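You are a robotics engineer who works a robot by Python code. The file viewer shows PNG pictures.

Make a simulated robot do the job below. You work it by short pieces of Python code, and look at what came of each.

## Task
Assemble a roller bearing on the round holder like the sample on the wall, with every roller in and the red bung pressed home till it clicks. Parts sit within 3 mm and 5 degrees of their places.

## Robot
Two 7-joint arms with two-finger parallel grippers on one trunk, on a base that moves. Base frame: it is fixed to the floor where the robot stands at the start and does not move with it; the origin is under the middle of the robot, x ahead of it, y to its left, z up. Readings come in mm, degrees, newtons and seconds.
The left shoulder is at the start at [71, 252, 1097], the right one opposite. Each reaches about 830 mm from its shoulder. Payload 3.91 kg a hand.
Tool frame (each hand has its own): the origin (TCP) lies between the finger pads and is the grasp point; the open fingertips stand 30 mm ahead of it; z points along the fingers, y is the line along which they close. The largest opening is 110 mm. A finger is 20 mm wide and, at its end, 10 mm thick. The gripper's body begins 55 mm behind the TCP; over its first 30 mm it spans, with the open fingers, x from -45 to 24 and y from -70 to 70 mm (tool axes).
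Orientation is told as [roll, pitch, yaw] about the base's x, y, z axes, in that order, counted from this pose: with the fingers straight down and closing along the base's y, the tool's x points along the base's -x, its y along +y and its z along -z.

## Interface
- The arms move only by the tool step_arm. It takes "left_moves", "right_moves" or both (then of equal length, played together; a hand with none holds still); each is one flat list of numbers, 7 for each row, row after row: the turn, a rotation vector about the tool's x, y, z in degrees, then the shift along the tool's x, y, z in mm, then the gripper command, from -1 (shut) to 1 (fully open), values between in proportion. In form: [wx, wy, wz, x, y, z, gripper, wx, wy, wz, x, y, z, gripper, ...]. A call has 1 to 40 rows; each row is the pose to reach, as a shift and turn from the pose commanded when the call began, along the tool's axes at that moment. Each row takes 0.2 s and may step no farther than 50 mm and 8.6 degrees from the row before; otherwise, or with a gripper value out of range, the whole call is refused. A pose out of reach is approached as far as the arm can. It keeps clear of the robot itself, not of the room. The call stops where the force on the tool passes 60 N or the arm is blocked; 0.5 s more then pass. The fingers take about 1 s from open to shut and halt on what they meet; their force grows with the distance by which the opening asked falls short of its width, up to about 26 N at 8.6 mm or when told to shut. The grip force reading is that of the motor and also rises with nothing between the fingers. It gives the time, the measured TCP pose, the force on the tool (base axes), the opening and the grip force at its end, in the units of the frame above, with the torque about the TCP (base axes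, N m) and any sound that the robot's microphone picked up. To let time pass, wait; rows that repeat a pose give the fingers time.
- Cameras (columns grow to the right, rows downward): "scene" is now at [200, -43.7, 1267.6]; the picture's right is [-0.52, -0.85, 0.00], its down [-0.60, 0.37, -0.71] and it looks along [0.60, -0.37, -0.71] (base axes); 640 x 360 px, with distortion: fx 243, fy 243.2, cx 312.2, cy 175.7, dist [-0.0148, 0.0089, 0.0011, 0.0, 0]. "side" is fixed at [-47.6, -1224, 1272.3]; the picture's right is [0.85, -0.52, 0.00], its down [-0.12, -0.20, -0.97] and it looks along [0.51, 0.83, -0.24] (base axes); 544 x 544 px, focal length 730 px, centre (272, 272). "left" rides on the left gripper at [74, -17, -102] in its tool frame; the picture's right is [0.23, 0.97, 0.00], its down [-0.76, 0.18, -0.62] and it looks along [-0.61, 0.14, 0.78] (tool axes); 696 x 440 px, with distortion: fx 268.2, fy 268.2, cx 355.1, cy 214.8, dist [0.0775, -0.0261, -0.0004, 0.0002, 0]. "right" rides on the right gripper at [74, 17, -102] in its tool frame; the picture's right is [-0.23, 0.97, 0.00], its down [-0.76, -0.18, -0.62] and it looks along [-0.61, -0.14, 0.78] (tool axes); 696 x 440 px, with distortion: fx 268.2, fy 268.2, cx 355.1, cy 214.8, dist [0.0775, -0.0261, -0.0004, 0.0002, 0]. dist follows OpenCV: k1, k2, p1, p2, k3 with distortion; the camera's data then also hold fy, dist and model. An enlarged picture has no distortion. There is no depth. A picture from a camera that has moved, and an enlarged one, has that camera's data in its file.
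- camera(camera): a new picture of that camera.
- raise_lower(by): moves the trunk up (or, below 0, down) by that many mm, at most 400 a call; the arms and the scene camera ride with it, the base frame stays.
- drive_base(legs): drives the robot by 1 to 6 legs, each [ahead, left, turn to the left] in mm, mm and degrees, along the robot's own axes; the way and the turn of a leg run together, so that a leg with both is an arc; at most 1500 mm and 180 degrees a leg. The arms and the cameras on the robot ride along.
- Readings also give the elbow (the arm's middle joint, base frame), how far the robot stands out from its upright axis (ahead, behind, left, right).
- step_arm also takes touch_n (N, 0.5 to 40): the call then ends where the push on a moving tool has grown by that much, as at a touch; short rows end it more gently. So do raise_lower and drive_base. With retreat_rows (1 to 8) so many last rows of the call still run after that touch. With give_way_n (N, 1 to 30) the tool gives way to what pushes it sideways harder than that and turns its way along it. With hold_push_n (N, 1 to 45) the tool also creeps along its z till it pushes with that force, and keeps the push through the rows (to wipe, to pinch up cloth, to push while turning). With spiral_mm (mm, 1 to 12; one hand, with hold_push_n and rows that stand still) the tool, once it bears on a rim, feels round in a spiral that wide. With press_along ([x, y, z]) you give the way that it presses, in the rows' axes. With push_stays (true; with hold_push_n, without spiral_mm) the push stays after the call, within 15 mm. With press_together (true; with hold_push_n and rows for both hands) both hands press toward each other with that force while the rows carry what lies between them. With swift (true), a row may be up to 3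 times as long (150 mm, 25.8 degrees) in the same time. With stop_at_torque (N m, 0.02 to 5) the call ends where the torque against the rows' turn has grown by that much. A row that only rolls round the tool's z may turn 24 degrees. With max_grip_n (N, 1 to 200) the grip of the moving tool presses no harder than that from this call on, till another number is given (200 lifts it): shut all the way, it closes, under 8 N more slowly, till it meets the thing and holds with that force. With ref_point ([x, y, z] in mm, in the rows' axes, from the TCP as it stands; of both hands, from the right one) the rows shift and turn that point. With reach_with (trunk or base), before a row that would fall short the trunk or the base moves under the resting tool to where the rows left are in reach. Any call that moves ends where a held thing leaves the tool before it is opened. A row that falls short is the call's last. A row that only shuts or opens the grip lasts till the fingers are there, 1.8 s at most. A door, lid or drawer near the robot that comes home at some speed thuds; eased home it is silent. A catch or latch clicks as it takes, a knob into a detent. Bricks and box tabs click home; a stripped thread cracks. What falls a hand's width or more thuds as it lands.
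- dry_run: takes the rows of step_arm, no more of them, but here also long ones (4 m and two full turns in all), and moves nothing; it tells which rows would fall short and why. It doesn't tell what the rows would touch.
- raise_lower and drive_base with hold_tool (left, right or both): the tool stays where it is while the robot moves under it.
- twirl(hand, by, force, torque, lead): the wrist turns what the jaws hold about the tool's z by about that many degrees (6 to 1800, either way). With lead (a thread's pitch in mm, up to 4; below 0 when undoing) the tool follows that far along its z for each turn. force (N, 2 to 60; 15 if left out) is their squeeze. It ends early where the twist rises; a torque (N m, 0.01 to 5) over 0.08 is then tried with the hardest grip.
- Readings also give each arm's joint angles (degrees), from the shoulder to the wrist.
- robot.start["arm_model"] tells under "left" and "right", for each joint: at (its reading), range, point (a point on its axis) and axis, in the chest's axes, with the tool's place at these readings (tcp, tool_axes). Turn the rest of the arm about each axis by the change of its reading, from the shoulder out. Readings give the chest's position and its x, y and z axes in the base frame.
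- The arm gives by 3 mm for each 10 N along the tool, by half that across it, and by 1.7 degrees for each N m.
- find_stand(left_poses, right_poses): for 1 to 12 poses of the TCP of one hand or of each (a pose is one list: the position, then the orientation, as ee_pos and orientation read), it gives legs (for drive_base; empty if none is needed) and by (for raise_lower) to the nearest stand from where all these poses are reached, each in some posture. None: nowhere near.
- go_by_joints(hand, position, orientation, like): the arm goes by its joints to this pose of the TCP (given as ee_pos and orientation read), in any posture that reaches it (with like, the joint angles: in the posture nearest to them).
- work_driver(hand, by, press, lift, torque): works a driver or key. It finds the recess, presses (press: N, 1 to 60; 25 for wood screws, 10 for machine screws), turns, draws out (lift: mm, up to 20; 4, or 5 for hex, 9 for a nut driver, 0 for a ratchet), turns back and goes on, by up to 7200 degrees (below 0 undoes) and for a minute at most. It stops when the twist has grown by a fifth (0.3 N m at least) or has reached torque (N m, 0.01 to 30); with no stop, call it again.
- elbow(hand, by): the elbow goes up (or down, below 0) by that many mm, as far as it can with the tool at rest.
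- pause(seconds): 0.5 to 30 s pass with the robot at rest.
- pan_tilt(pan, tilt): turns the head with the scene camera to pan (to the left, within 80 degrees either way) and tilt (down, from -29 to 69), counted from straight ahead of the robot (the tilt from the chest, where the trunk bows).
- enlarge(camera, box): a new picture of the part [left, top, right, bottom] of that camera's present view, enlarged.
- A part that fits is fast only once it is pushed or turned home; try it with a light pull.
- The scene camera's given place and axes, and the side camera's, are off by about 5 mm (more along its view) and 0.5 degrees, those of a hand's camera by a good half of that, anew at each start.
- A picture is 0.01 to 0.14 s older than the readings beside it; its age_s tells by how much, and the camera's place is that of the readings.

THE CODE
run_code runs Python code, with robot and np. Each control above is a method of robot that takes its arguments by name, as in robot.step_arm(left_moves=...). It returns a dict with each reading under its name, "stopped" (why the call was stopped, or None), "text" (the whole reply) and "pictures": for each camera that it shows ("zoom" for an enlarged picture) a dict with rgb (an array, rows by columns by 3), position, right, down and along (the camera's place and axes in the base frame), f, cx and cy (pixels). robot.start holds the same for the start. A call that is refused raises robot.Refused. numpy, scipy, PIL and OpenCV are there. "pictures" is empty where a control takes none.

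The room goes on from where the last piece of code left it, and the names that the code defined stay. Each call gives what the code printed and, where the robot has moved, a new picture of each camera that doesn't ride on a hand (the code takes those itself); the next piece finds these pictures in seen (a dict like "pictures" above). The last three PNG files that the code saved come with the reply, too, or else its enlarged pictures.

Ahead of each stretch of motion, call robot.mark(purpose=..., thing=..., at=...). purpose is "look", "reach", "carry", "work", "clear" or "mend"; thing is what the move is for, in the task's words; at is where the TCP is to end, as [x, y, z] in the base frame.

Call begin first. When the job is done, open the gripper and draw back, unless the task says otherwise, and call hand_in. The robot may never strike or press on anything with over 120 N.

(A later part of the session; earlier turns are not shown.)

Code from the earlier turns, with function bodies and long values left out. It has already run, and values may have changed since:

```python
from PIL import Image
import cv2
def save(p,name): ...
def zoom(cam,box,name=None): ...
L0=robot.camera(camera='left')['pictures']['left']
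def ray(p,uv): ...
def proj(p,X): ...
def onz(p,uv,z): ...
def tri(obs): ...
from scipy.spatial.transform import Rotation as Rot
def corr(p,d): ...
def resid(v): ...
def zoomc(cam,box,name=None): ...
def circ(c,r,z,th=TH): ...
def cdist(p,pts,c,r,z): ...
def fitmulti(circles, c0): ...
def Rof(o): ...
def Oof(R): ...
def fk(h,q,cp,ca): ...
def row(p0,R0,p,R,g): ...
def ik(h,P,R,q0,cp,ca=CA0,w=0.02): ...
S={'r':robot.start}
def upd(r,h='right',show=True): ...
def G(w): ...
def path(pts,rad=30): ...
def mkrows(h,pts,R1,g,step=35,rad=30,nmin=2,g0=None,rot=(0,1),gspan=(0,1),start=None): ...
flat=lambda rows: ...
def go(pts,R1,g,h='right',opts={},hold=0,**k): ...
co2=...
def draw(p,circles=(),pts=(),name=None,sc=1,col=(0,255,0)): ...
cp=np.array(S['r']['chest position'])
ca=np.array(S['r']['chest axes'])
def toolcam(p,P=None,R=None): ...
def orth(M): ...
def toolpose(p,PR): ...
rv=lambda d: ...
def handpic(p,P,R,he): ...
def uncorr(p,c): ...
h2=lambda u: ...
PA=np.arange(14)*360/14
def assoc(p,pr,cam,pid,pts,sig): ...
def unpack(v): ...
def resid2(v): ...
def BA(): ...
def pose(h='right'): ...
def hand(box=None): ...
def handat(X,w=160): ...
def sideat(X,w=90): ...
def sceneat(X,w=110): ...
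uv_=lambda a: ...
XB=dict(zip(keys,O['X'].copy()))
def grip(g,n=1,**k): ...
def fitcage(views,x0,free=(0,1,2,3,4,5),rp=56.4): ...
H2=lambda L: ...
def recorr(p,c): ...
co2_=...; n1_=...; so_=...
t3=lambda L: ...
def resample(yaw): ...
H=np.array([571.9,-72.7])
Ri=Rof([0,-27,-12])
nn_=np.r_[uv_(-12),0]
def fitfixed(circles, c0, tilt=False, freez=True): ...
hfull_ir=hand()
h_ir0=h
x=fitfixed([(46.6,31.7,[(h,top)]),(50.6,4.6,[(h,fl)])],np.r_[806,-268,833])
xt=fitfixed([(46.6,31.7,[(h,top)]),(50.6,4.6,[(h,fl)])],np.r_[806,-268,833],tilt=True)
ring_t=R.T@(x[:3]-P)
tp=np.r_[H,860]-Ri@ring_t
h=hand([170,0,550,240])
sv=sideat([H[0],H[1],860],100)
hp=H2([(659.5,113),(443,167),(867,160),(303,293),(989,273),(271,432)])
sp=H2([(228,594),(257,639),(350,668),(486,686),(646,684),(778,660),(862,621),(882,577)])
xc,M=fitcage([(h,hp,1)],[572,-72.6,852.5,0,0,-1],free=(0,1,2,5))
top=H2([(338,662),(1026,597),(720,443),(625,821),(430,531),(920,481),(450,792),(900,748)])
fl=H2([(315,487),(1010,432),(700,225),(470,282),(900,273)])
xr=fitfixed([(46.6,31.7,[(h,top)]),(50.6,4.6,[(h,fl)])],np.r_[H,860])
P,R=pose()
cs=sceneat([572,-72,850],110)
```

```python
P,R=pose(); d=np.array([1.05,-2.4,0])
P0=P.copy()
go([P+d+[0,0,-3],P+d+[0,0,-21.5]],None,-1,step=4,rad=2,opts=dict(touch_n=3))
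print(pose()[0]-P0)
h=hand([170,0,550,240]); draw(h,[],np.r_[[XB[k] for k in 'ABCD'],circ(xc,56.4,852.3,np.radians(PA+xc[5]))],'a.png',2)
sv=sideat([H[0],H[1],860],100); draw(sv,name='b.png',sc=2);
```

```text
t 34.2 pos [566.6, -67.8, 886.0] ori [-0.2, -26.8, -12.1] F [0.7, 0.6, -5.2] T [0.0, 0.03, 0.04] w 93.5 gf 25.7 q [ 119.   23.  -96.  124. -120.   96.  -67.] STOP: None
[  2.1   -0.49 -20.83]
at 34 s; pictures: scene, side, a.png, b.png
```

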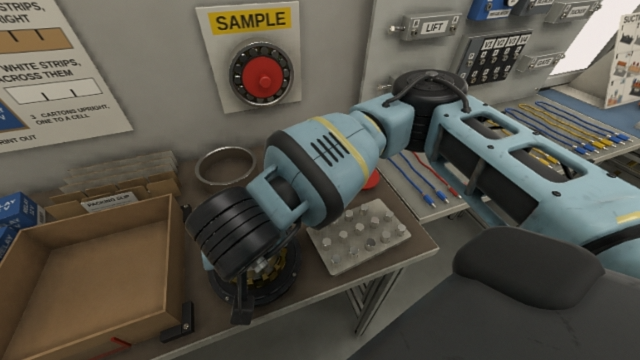

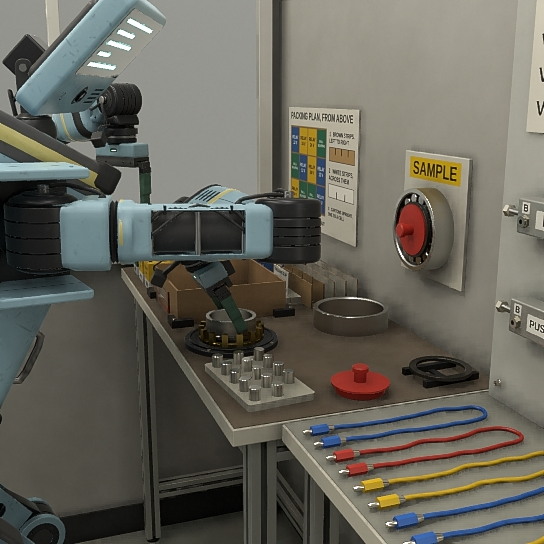

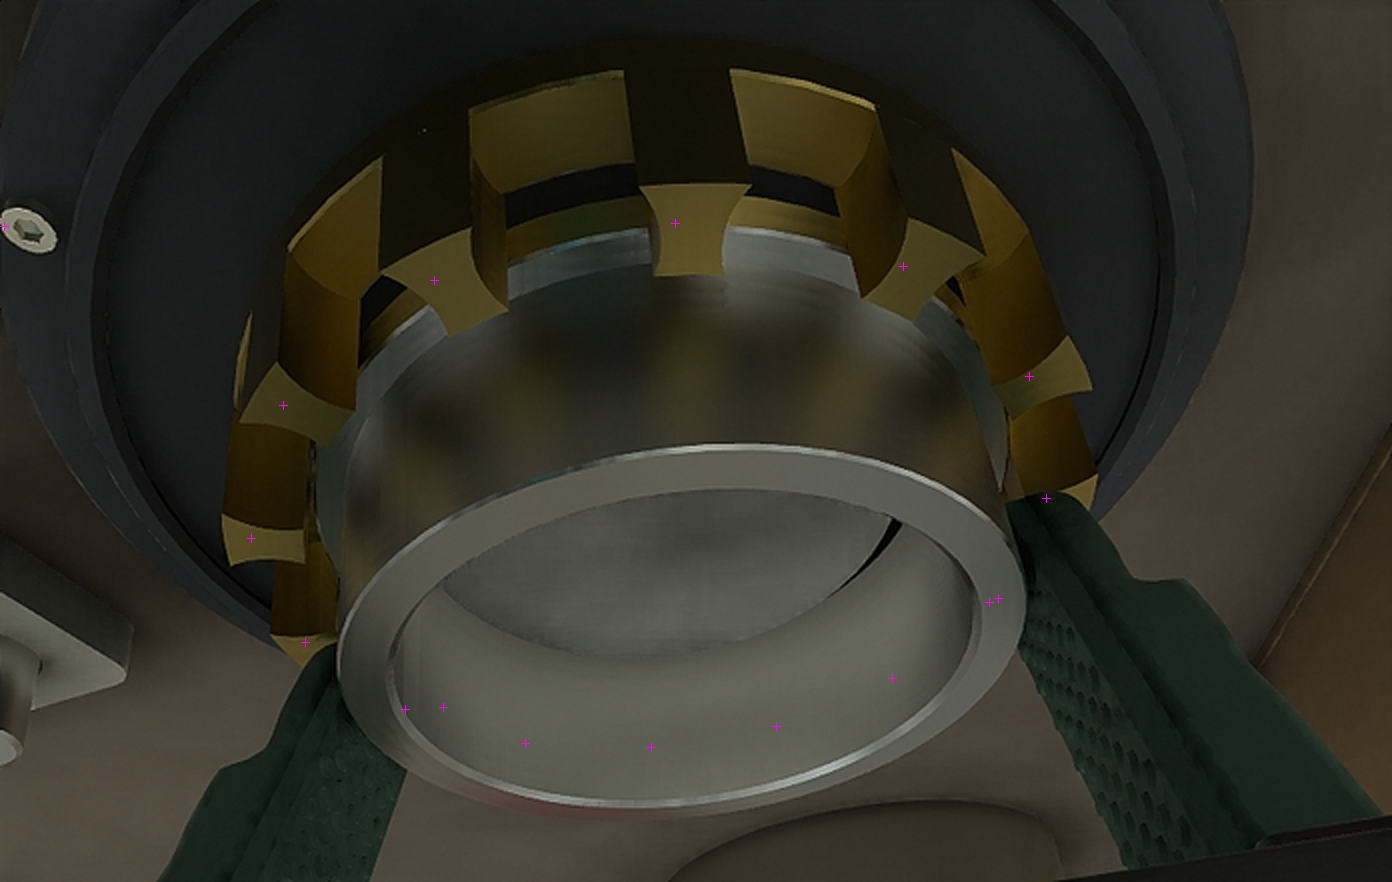

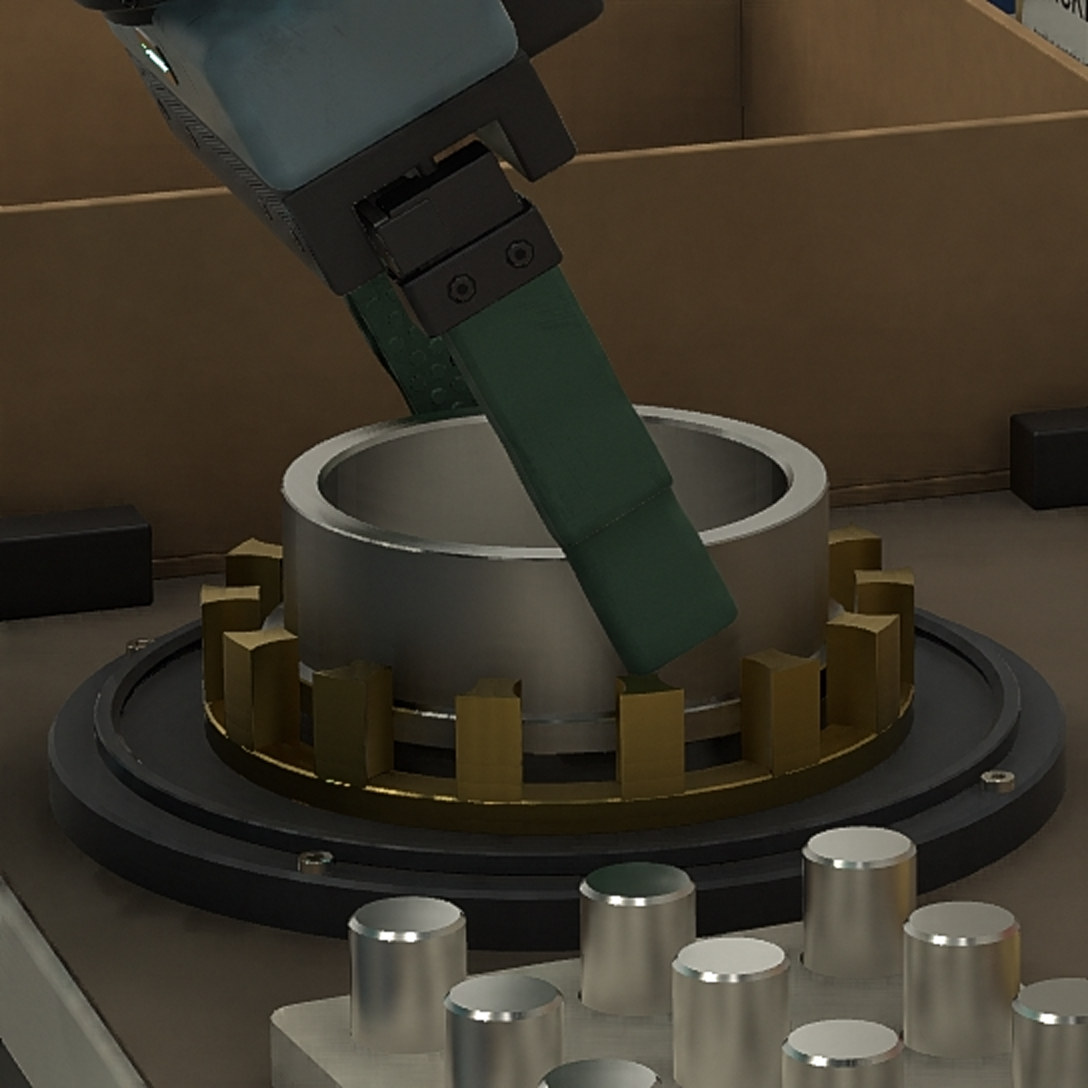

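```python
CMD={'P':P0-[.7,.4,0]+[1.05,-2.4,-21.5],'R':pose()[1]}
LOG=[]
def reading():
    r=S['r']
    if S.get('pid')is not r:
        p=robot.camera(camera='right')['pictures']['right']; S['full']=p; S['pose']=toolpose(p,(np.array(r['right_ee_pos'],float),Rof(r['right_orientation']))); S['pid']=r
    return S['pose']
def pose(h='right'):
    if h!='right': return np.array(S['r'][h+'_ee_pos'],float),Rof(S['r'][h+'_orientation'])
    reading(); return CMD['P'].copy(),CMD['R'].copy()
def run(rows,gain=.12,**opts):
    r=upd(robot.step_arm(right_moves=flat(rows),**opts))
    P,R=CMD['P']+CMD['R']@np.array(rows[-1][3:6]),CMD['R']@rv(rows[-1][:3])
    Pm,Rm=reading(); g=1 if r['stopped'] else gain; gr=1 if r['stopped'] else 2*gain
    e=np.degrees(Rot.from_matrix(Rm@R.T).as_rotvec())
    print('   tcp-cmd',np.array(r['right_ee_pos'])-P,'cam-cmd',2*Pm-np.array(r['right_ee_pos'])-P,'rot',e,r.get('right_mean force'))
    LOG.append((P,R,Pm,Rm))
    CMD['P']=P+g*(Pm-P); CMD['R']=rv(min(1,gr)*e)@R
    return r
def go(pts,R1,g,opts={},hold=0,gain=.12,**k):
    rows=mkrows('right',pts,R1,g,**k); return run(rows+[rows[-1]]*hold,gain=gain,**opts)
def grip(g,n=1,**k): return run([[0,0,0,0,0,0,g]]*n,gain=0,**k)
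def rel(d,g,R1=None):
    P,R=pose(); return row(P,R,P+np.array(d,float),R if R1 is None else R1,g)
d=np.array([-.6,-.3,-.8])
run([rel(d,-1),rel(d,G(89)),rel(d,G(93)),rel(d,G(97)),rel(d,G(103))])
h=hand([170,0,550,240]); draw(h,[(H,46.6,860.3)],np.r_[[XB[k] for k in 'ABCD'],circ(H,56.4,852.3,np.radians(PA+xc[5]))],'a.png',2)
sv=sideat([H[0],H[1],860],100); draw(sv,[(H,46.6,861.2)],name='b.png',sc=2);
```

```text
t 35.7 pos [566.4, -68.1, 885.8] ori [0.0, -26.8, -11.9] F [0.6, 2.6, 2.3] T [-0.04, -0.01, 0.0] w 102.4 gf 0.1 q [ 119.   24.  -96.  125. -120.   96.  -67.] STOP: None
   tcp-cmd [2.35 2.75 1.36] cam-cmd [1.42 1.08 1.41] rot [0.16 0.04 0.29] [0.06, 0.84, -0.32]
at 36 s; pictures: scene, side, a.png, b.png
```

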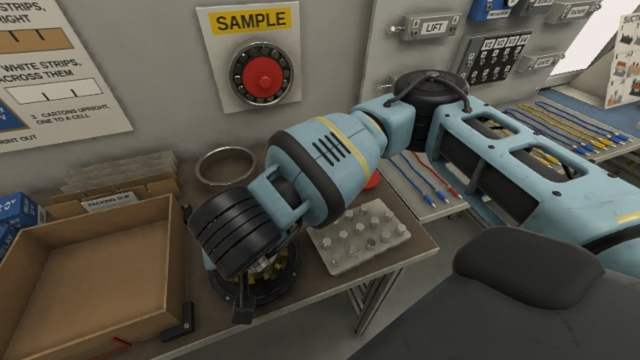

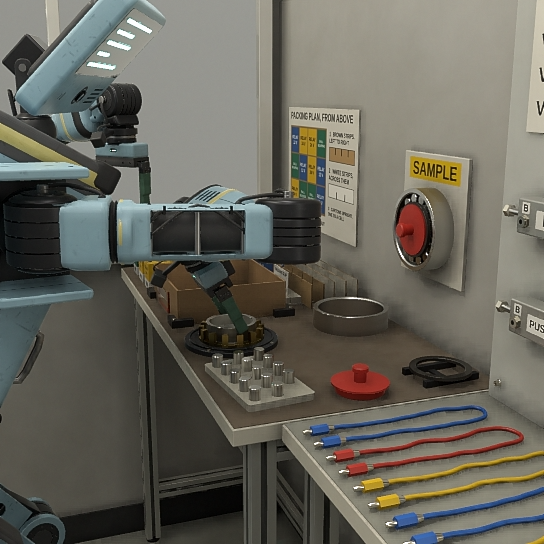

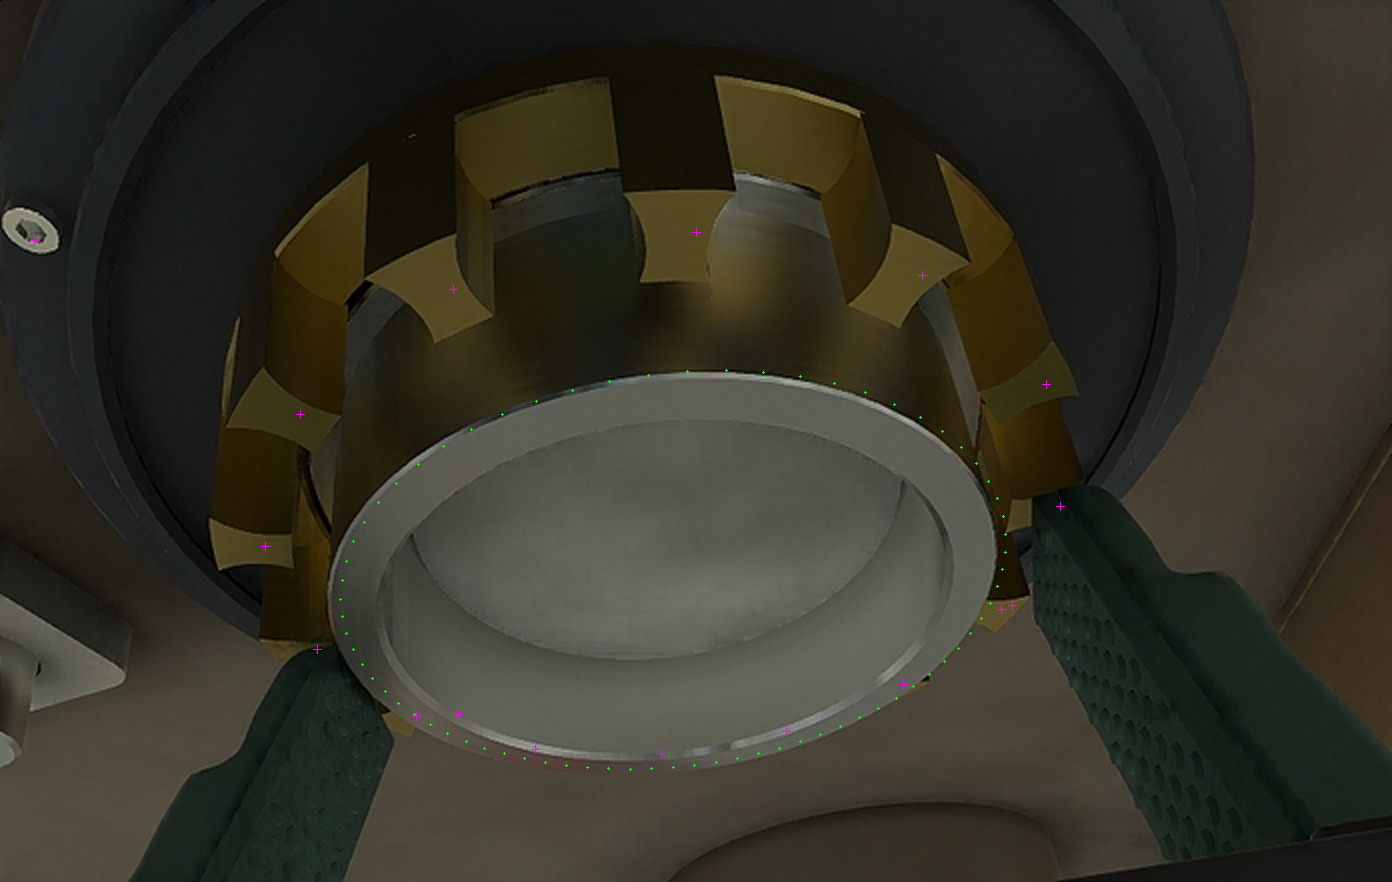

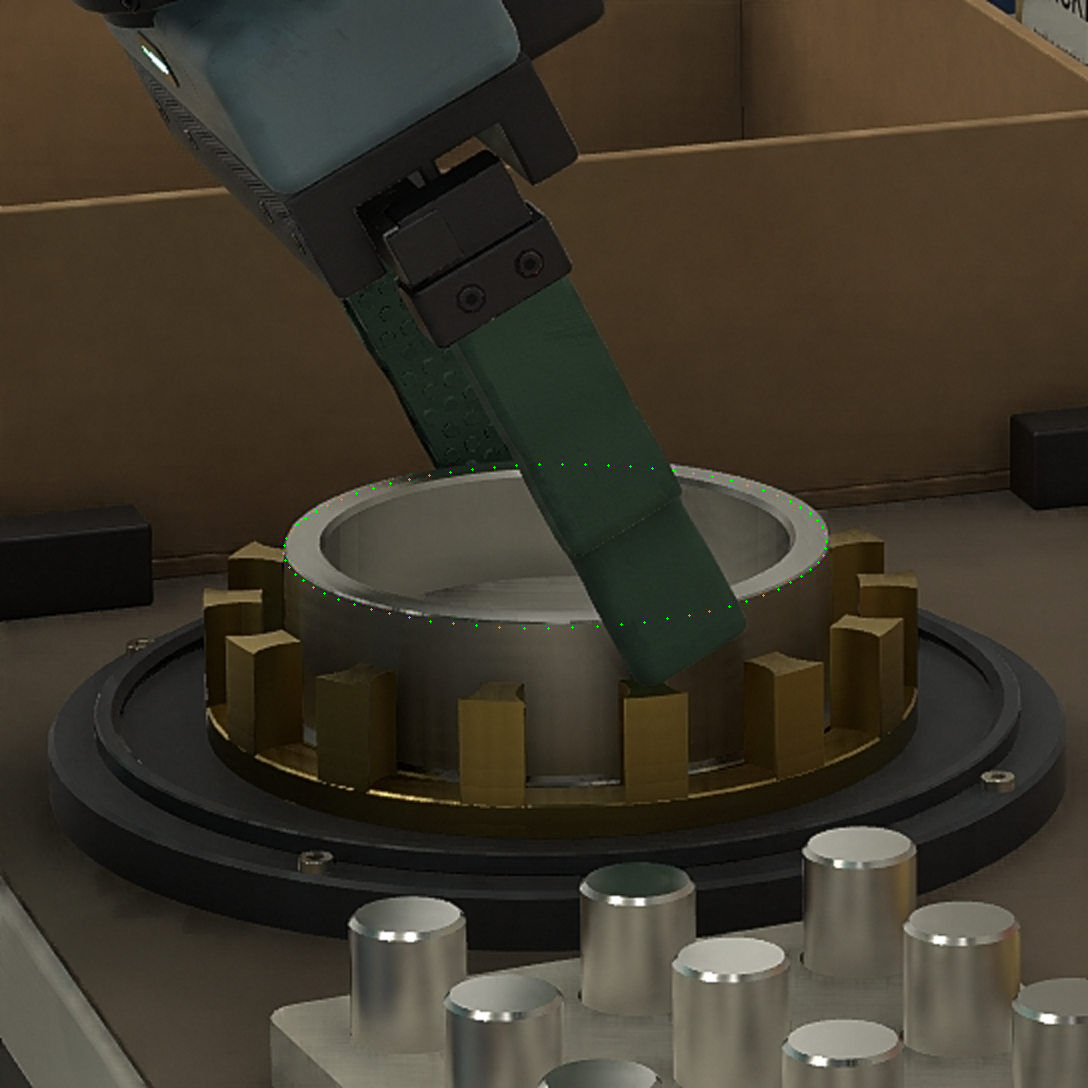

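```python
v=fitmulti([('top out',74.5,857,[(so_,[(49,210),(477,217),(260,272),(150,260),(380,262),(260,153),(100,246)]),(co2_,[(63,175),(100,220),(180,236),(260,220),(320,193),(362,125),(240,73),(130,99)]),(n1_,H2([(66,310),(447,255),(215,407),(300,162)])),(hfull_ir,H2([(1018,262),(1120,325),(1300,291),(1100,106),(1180,19)]))]),
 ('bot in',65.9,821,[(co2_,[(112,205),(160,157),(250,130),(310,136)]),(n1_,H2([(310,236),(190,277),(400,251)])),(hfull_ir,H2([(1110,228),(1250,197),(1380,121)]))]),
 ('chamf bot',65.9,856,[(so_,[(76,212),(450,220),(260,165),(150,176),(380,180)]),(hfull_ir,H2([(1053,250),(1130,305),(1300,270),(1380,241)])),(n1_,H2([(300,177),(91,310),(424,262)]))])],(829,-104))
OR=v[:2].copy()
t=toolcam(hand()); print('body corners',onz(t,H2([(1121,452),(305,578)]),-55))
def orposes(c,zb,lean,roll,yaw=-1,D=18):
    out={}
    for hh,sgn in(('right',-1),('left',1)):
        R=rv([0,0,yaw])@rv([-sgn*roll,0,0])@Rof([0,-lean,0])
        corner=np.r_[c,zb+38-D]+rv([0,0,yaw])@np.array([-4.6,sgn*(69.6-0.5*D*np.tan(np.radians(roll))),0])
        out[hh]=(corner-R@np.array([10,0,30.]),R)
    return out
for lean,roll in((27,0),(27,4),(27,8),(27,12)):
  for c,zb in((OR,820),(H,829)):
    T=orposes(c,zb,lean,roll)
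    print(lean,roll,c,robot.dry_run(left_moves=flat([row(*pose('left'),*T['left'],G(20))]),right_moves=flat([row(*pose(),*T['right'],G(20))]))['text'])
```

```text
centre [ 827.57 -106.23] rms 1.55
   top out r 74.6 z 857.7
   bot in r 67.2 z 819.7
   chamf bot r 65.6 z 855.2
body corners [[ 23.45  53.75 -55.  ]
 [ 24.23 -55.58 -55.  ]]
27 0 [ 827.57 -106.23] every row is in reach
27 0 [571.9 -72.7] every row is in reach
27 4 [ 827.57 -106.23] every row is in reach
27 4 [571.9 -72.7] every row is in reach
27 8 [ 827.57 -106.23] every row is in reach
27 8 [571.9 -72.7] every row is in reach
27 12 [ 827.57 -106.23] every row is in reach
27 12 [571.9 -72.7] every row is in reach
at 36 s; pictures: scene, side
```

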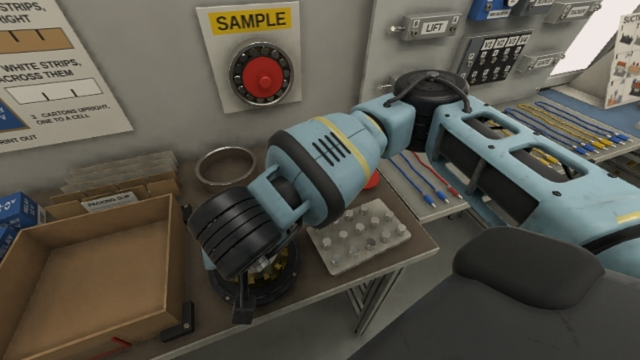

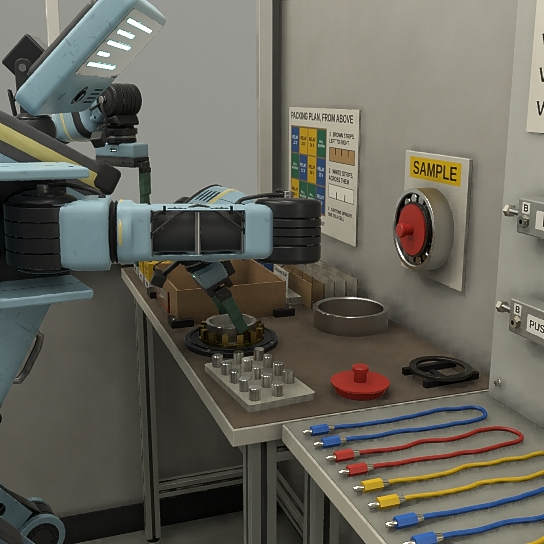

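```python
for c,zb in((OR,820),(H,829)):
  for roll in (0,4):
    for dy in (4,8,14,22):
        T=orposes(c,zb,27,roll)
        print(c,roll,dy,robot.dry_run(left_moves=flat([row(*pose('left'),T['left'][0]-[0,dy,0],T['left'][1],G(20))]),right_moves=flat([row(*pose(),T['right'][0]+[0,dy,0],T['right'][1],G(20))]))['text'][:150])
T=orposes(OR,820,27,4)
for dx in (15,30,45): print(dx,robot.dry_run(left_moves=flat([row(*pose('left'),T['left'][0]+[dx,0,0],T['left'][1],G(20))]),right_moves=flat([row(*pose(),*T['right'],G(20))]))['text'][:200])
for c,zb in((OR,820),(H,829)):
    T=orposes(c,zb,27,4)
    for hh in T: print(hh,T[hh][0],ik(hh,*T[hh],np.array(S['r'][hh+'_joint angles']),cp,ca))
SC2=recorr(co2,'scene')
print('strips',tri([(so_,(302,54)),(n1_,h2((0,0)))])[0]*0, onz(so_,[(302,54),(236,62),(170,67),(110,77),(42,84)],884))
```

```text
[ 827.57 -106.23] 0 4 every row is in reach
[ 827.57 -106.23] 0 8 every row is in reach
[ 827.57 -106.23] 0 14 every row is in reach
[ 827.57 -106.23] 0 22 every row is in reach
[ 827.57 -106.23] 4 4 every row is in reach
[ 827.57 -106.23] 4 8 every row is in reach
[ 827.57 -106.23] 4 14 every row is in reach
[ 827.57 -106.23] 4 22 every row is in reach
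[571.9 -72.7] 0 4 every row is in reach
[571.9 -72.7] 0 8 every row is in reach
[571.9 -72.7] 0 14 every row is in reach
[571.9 -72.7] 0 22 every row is in reach
[571.9 -72.7] 4 4 every row is in reach
[571.9 -72.7] 4 8 every row is in reach
[571.9 -72.7] 4 14 every row is in reach
[571.9 -72.7] 4 22 every row is in reach
15 every row is in reach
30 every row is in reach
45 left hand would fall short: row 1 (row 1: the arm is stretched; short by 7.0 mm and 1.0 degrees; the last pose is in reach with the trunk moved by -50.0 mm; with reach_with the robot looks for a place
right [ 817.02 -177.21  871.19] (array([ 116.65,   29.07,  -94.32,   75.65, -110.61,   63.25, -125.75]), np.float64(0.0014262715915750288), array([ 499.43, -388.87, 1075.65]))
left [819.5  -34.93 871.19] (array([ 116.89,   -2.83,  -96.11,   50.03, -109.31,   64.67, -121.15]), np.float64(0.004484879033206277), array([ 526.11,  204.43, 1074.59]))
right [ 561.35 -143.68  880.19] (array([ 118.45,   43.34,  -98.39,  135.11, -124.98,   82.67,  -82.69]), np.float64(0.007967534272556165), array([ 456.74, -460.06, 1084.32]))
left [563.83  -1.4  880.19] (array([ 125.28,   15.07, -103.48,  119.97, -119.12,   81.09,  -70.11]), np.float64(0.003567277557546228), array([ 524.27,  309.01, 1119.08]))
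strips [ 0. -0.  0.] [[912.55 -19.22 884.  ]
 [883.98 -15.82 884.  ]
 [858.49  -8.87 884.  ]
 [830.84  -9.14 884.  ]
 [803.66  -4.3  884.  ]]
at 36 s; pictures: scene, side
```

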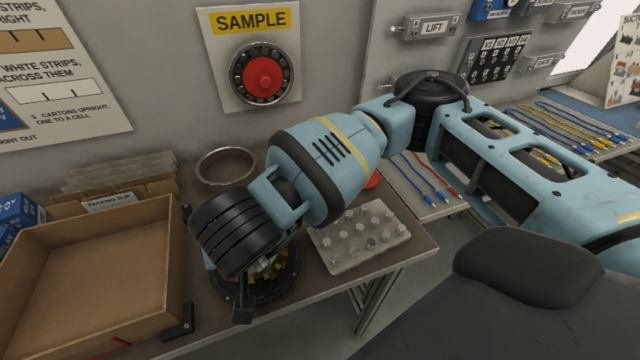

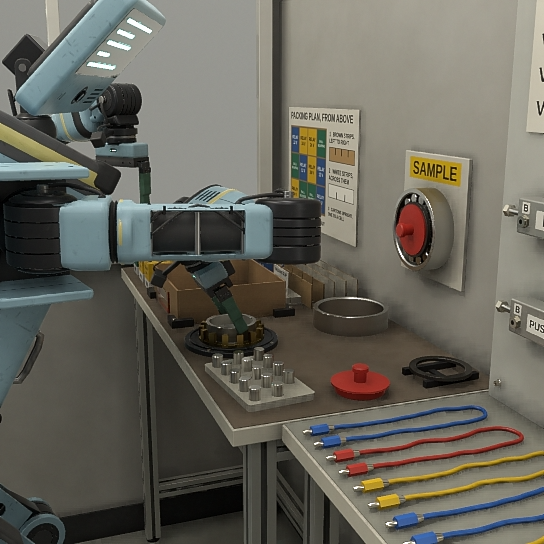

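```python
P,R=pose()
for sp_ in (190,170,160,150,140,130,120,110):
    print(sp_,robot.dry_run(left_moves=flat([row(*pose('left'),P+sp_*R[:,1],R,G(20))]))['text'][:140])
cst=sceneat([830,0,860],130); draw(cst,name='a.png',sc=2)
sst=sideat([830,0,860],90); draw(sst,name='b.png',sc=2)
draw(sceneat([500,-70,1040],300),name='c.png',sc=2);
```

```text
190 every row is in reach
170 every row is in reach
160 every row is in reach
150 every row is in reach
140 every row is in reach
130 every row is in reach
120 every row is in reach
110 every row is in reach
at 36 s; pictures: scene, side, a.png, b.png, c.png
```

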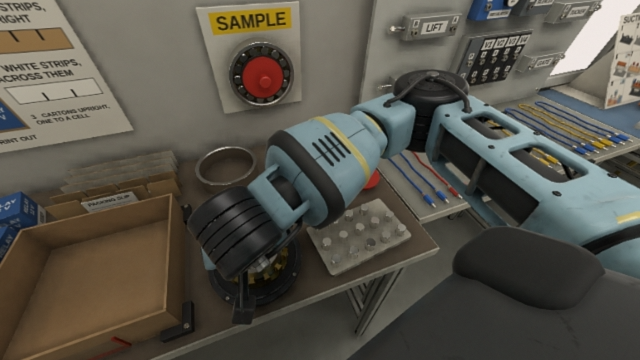

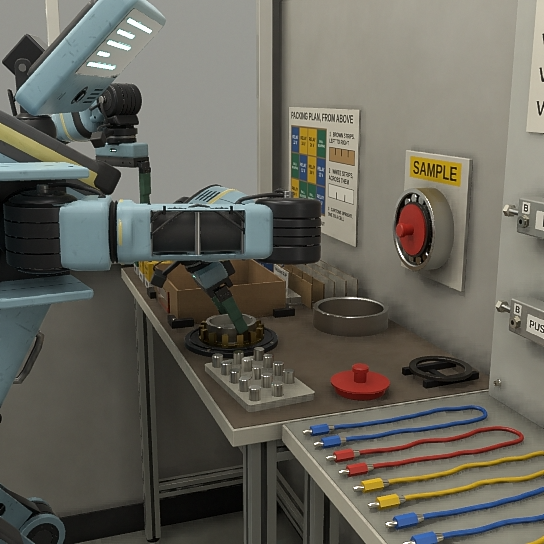

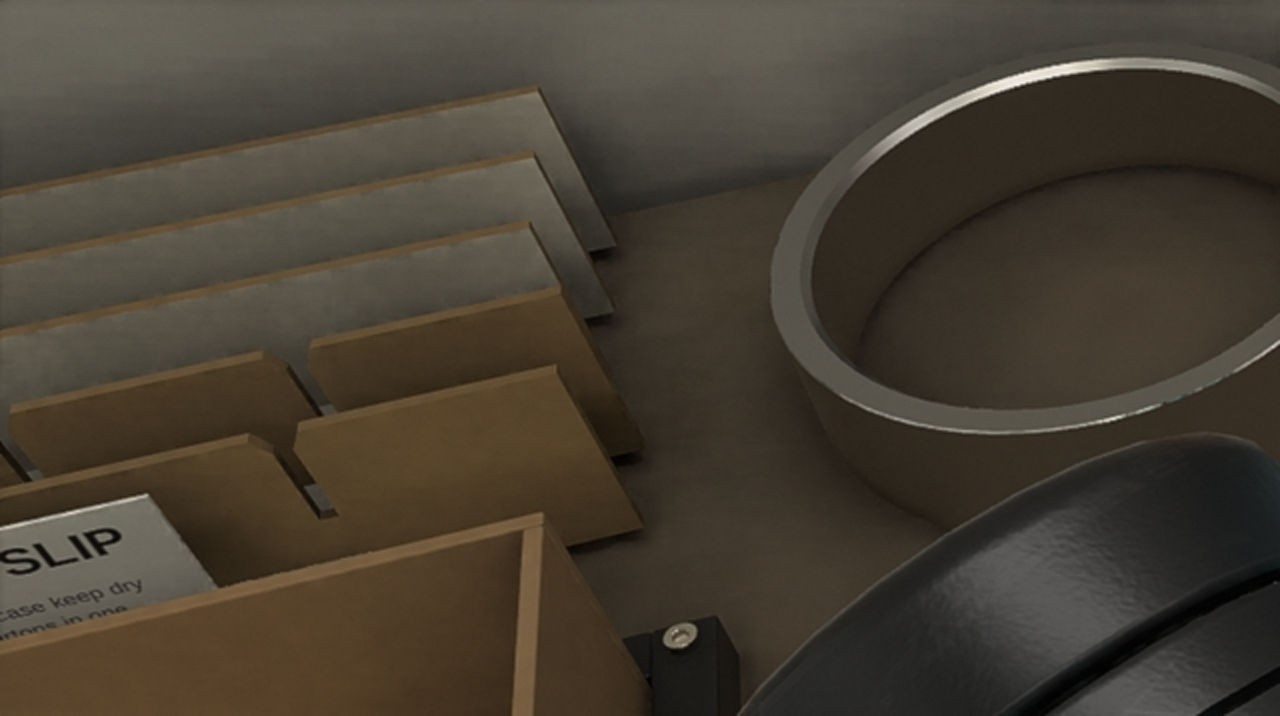

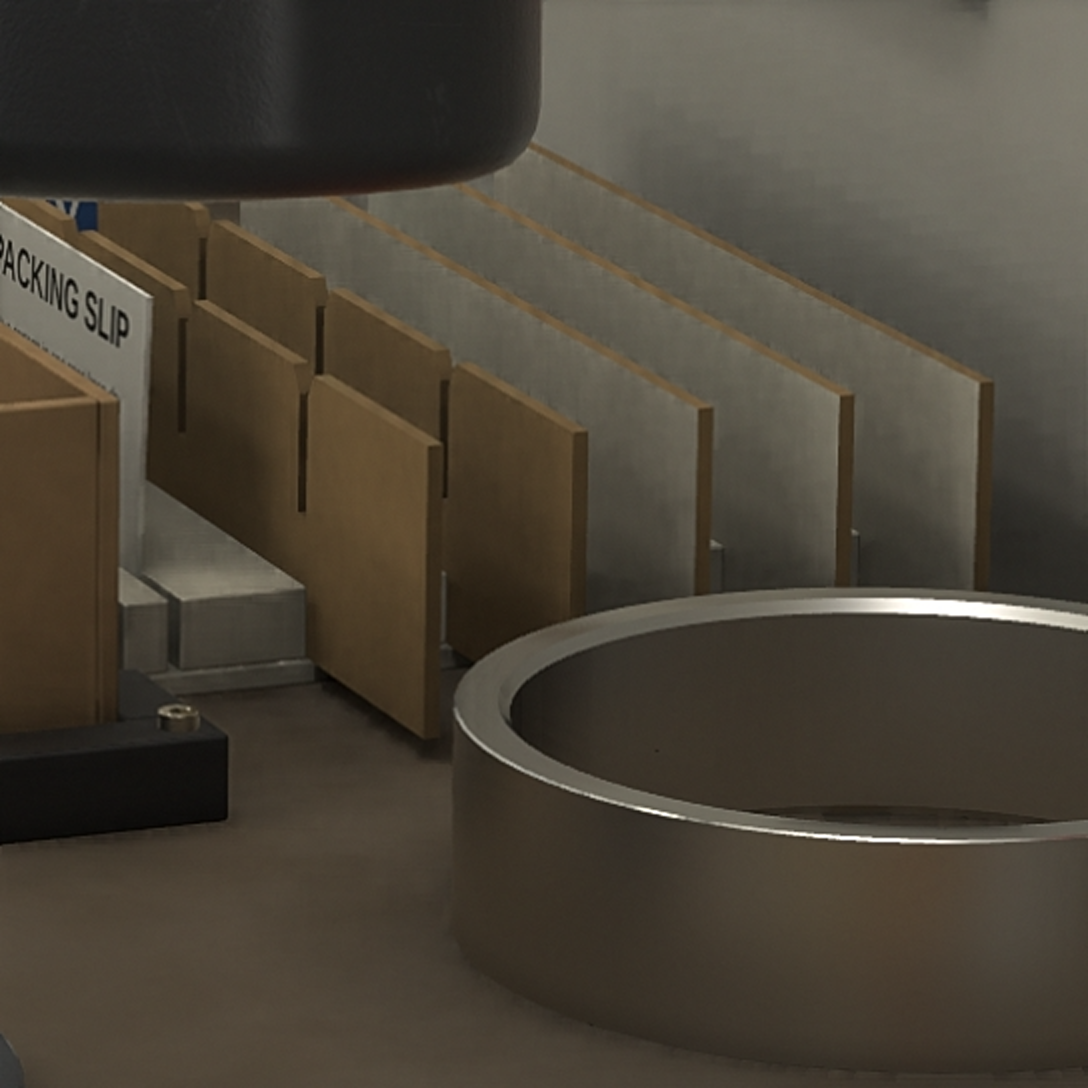

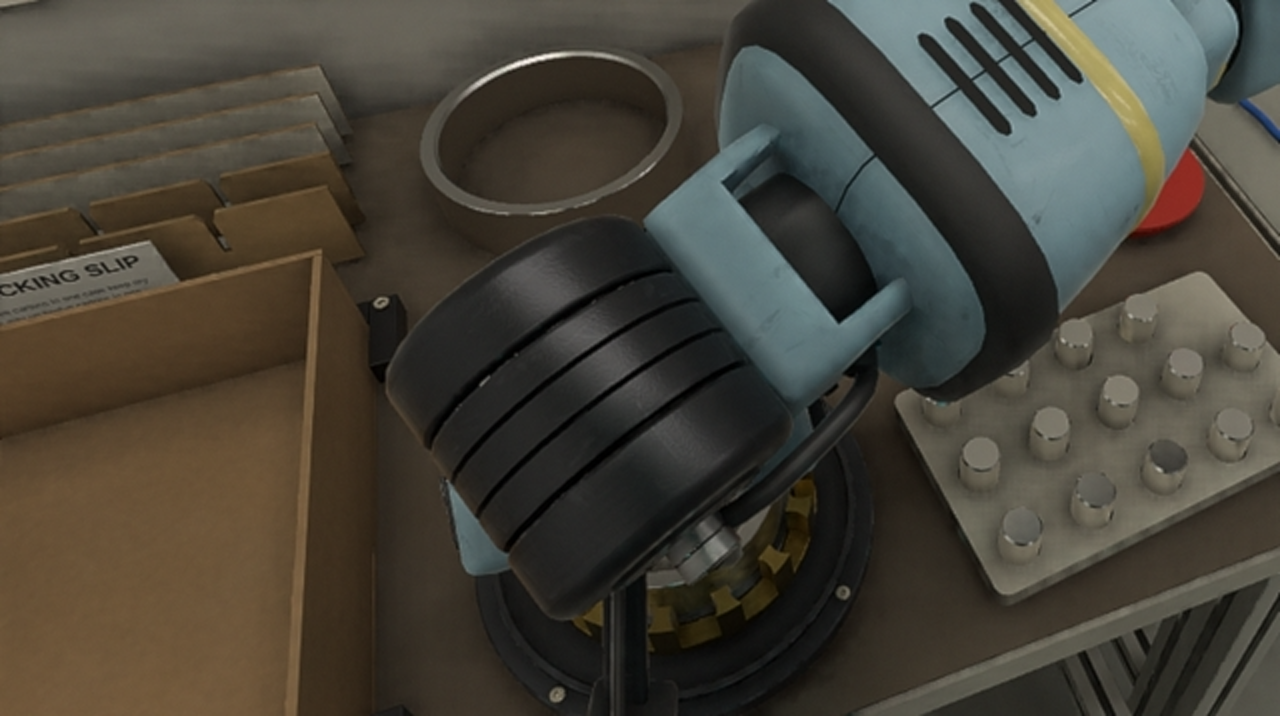

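```python
for a,b in (((538,87),(987,381)),((533,153),(846,394)),((529,223),(705,407)),((559,287),(580,431)),((556,367),(434,446)),((541,515),(117,400))):
    print(tri([(cst,h2(a)),(sst,h2(b))]))
P,R=pose()
for sp_ in (100,90,80,60):
    print(sp_,robot.dry_run(left_moves=flat([row(*pose('left'),P+sp_*R[:,1],R,G(20))]))['text'][:140])
def mkN(h,pts,R1,g,n,**k): return mkrows(h,pts,R1,g,nmin=n,step=1000,**k)
T=orposes(OR,820,27,2)
preR=T['right'][0]+[-4,0,30]; preL=T['left'][0]+[-4,0,30]
rr=mkN('right',[P+[0,0,40],preR+[-30,0,14],preR],T['right'][1],G(26),18,g0=G(103),gspan=(.2,.8),rot=(.15,.9),rad=[22,15])
rl=mkN('left',[preL+[-60,20,45],preL],T['left'][1],G(26),18,g0=1,gspan=(.05,.7),rot=(0,.9),rad=[35])
print(len(rr),len(rl),np.linalg.norm(np.diff(np.array(rl)[:,3:6],axis=0),axis=1).max())
print(robot.dry_run(left_moves=flat(rl),right_moves=flat(rr))['text'])
```

```text
(array([928.07,   0.42, 877.87]), array([0.4, 0.4]))
(array([900.45,   6.23, 877.87]), array([0.4, 0.4]))
(array([872.91,  11.75, 877.87]), array([0.2, 0.2]))
(array([844.12,   9.7 , 878.06]), array([0.5, 0.5]))
(array([816.42,  15.23, 877.84]), array([0.5, 0.5]))
(array([754.66,  23.5 , 892.29]), array([0.1, 0.1]))
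100 every row is in reach
90 every row is in reach
80 every row is in reach
60 left hand would fall short: row 1 (row 1: the arm would meet the other arm; short by 33.0 mm and 5.0 degrees; the last pose is in reach with
18 18 39.45503239471903
every row is in reach
at 36 s; pictures: scene, side
```

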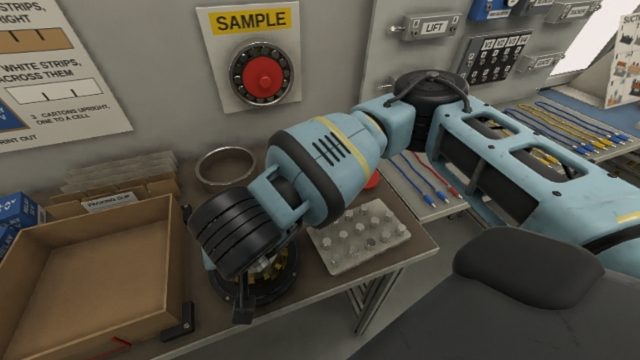

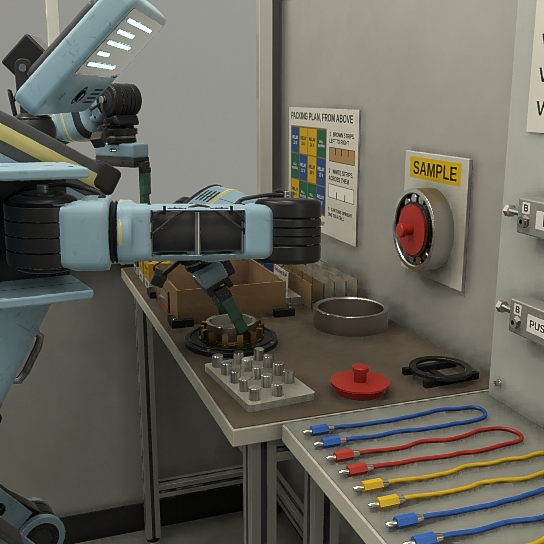

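```python
CL=dict(zip('PR',pose('left'))); CL['P']=np.array([495.2,258.1,1072.6]); CL['R']=Rof([0,-.07,24.6])
def run2(rr,rl,gain=.12,**opts):
    r=run(rr,gain=gain,left_moves=flat(rl),**opts); upd(r,'left')
    P,R=CL['P']+CL['R']@np.array(rl[-1][3:6]),CL['R']@rv(rl[-1][:3]); Pm,Rm=pose('left')
    print('   L tcp-cmd',Pm-P,np.degrees(Rot.from_matrix(Rm@R.T).as_rotvec()),r.get('left_mean force'))
    CL['P'],CL['R']=(Pm,Rm) if r['stopped'] else (P,R)
    return r
rl=mkN('left',[preL+[-60,20,45],preL],T['left'][1],G(26),18,g0=1,gspan=(.05,.7),rot=(0,.9),rad=[35],start=(CL['P'],CL['R']))
robot.mark(purpose='reach',thing='outer ring',at=T['right'][0].tolist())
run2(rr,rl)
h=hand(); draw(h,[(OR,74.6,857.6),(OR,65.8,855.5)],name='a.png',sc=2)
hl=robot.camera(camera='left')['pictures']['left']; draw(hl,[(OR,74.6,857.6),(OR,65.8,855.5)],[CL['P']+CL['R']@np.array([9.7,s*13,30]) for s in(-1,1)],name='b.png',sc=2)
draw(sceneat([790,-100,950],300),name='c.png',sc=2);
```

```text
t 39.7 pos [814.9, -176.6, 900.0] ori [2.0, -27.0, -2.1] F [0.0, 0.8, 0.7] T [0.0, 0.01, 0.04] w 25.4 gf 0.1 q [ 118.   29.  -92.   77. -112.   68. -126.] STOP: None
   tcp-cmd [ 1.87 -0.17 -1.25] cam-cmd [ 1.08 -0.71 -1.55] rot [-0.23 -0.09 -0.13] None
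t 39.7 pos [813.3, -36.0, 903.0] ori [-2.5, -26.9, 0.2] F [0.1, -0.1, 0.3] T [0.0, -0.01, -0.02] w 25.5 gf 0.1 q [ 119.   -3.  -94.   52. -110.   70. -121.] STOP: None
   L tcp-cmd [-2.19 -0.3   1.75] [-0.23  0.08  0.07] None
at 40 s; pictures: scene, side, a.png, b.png, c.png
```

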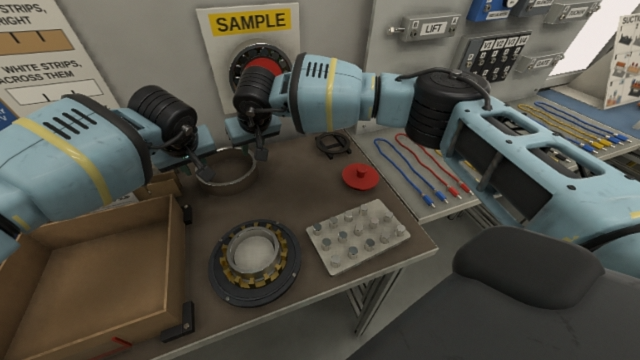

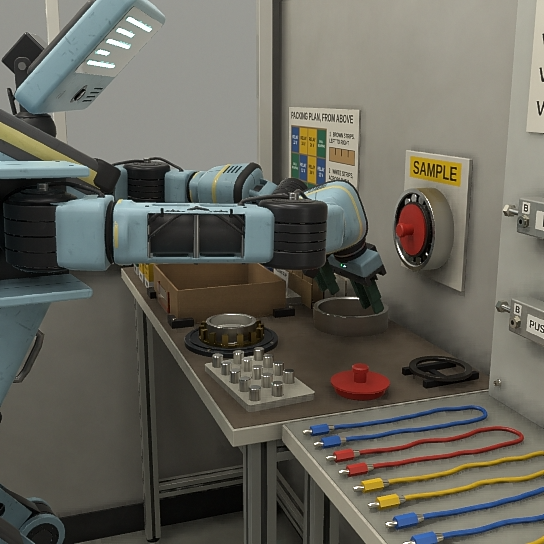

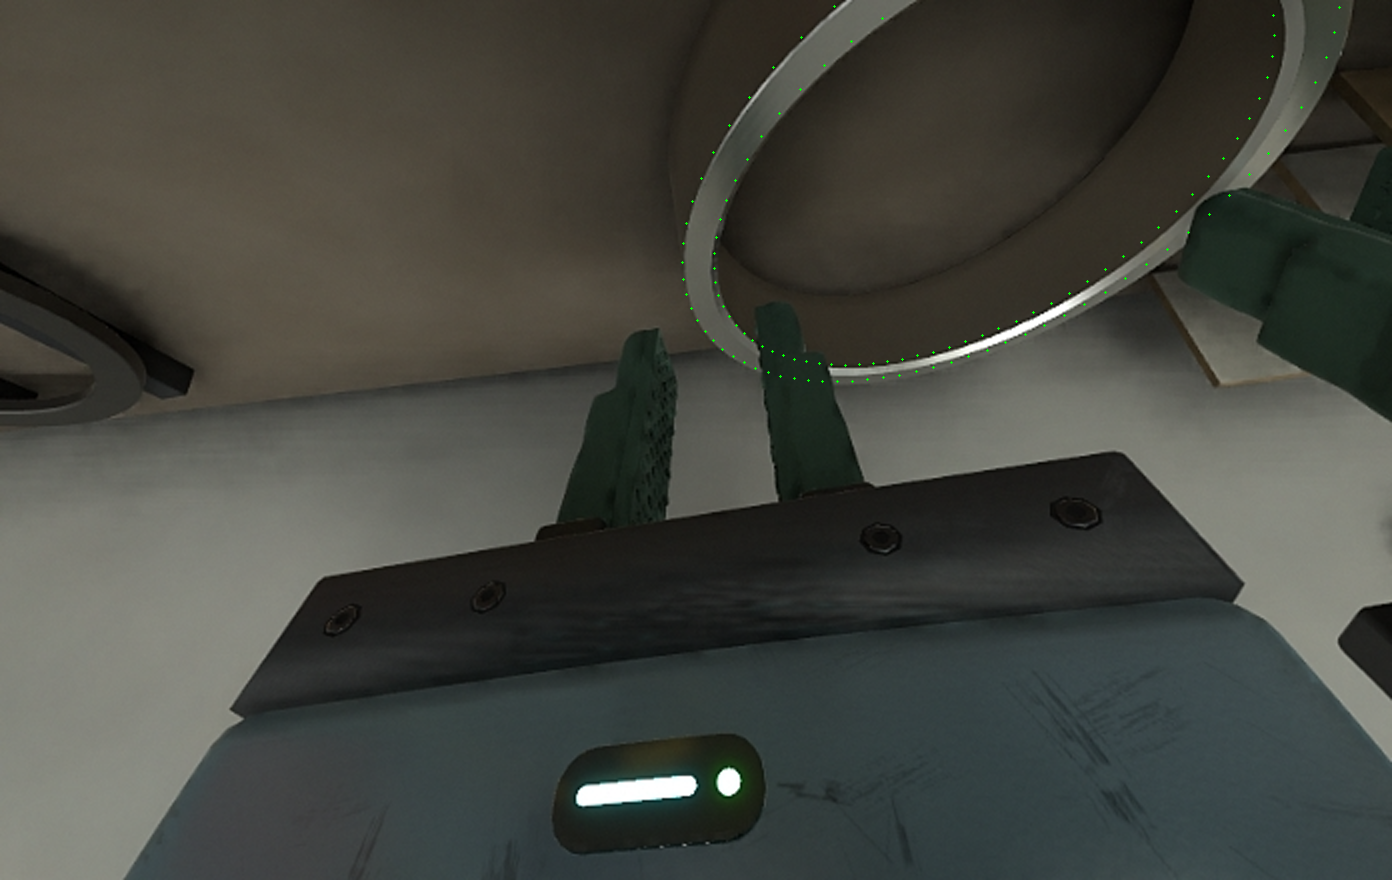

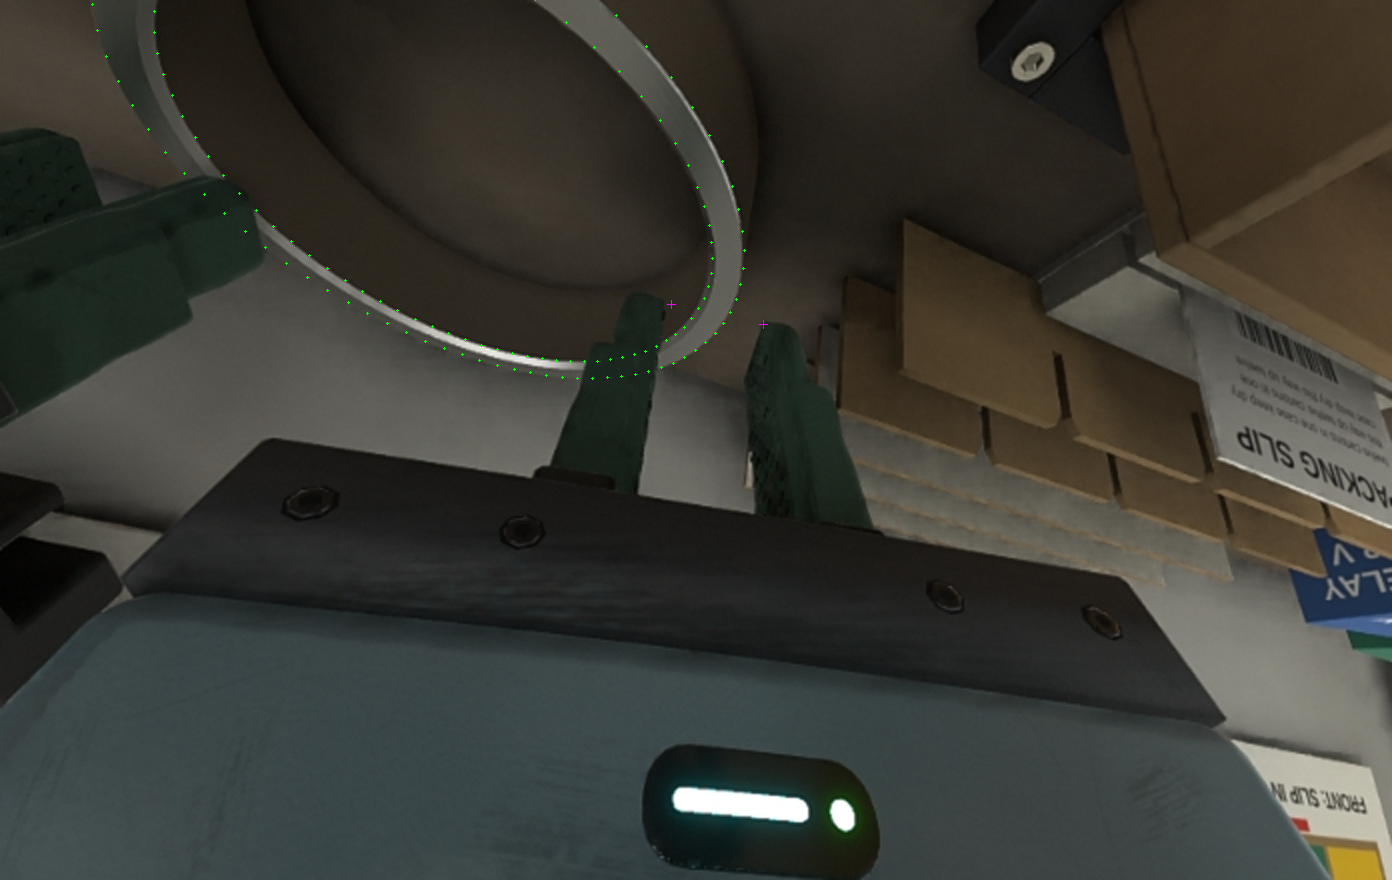

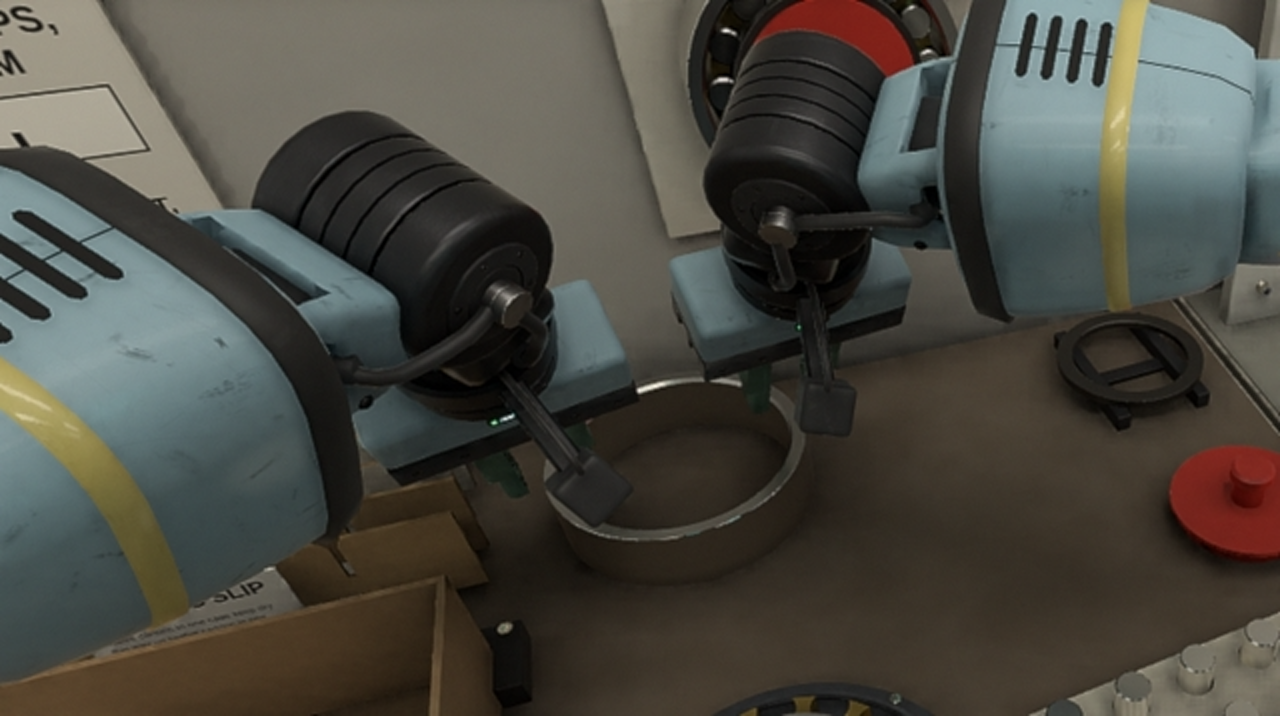

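```python
h=hand([290,0,696,256]); draw(h,[(OR,74.6,857.6)],name='a.png',sc=2)
hl1=zoom('left',[20,0,426,256]); draw(hl1,[(OR,74.6,857.6)],name='b.png',sc=2)
draw(L0,name='c.png',sc=2);
```

```text
at 40 s; pictures: a.png, b.png, c.png
```

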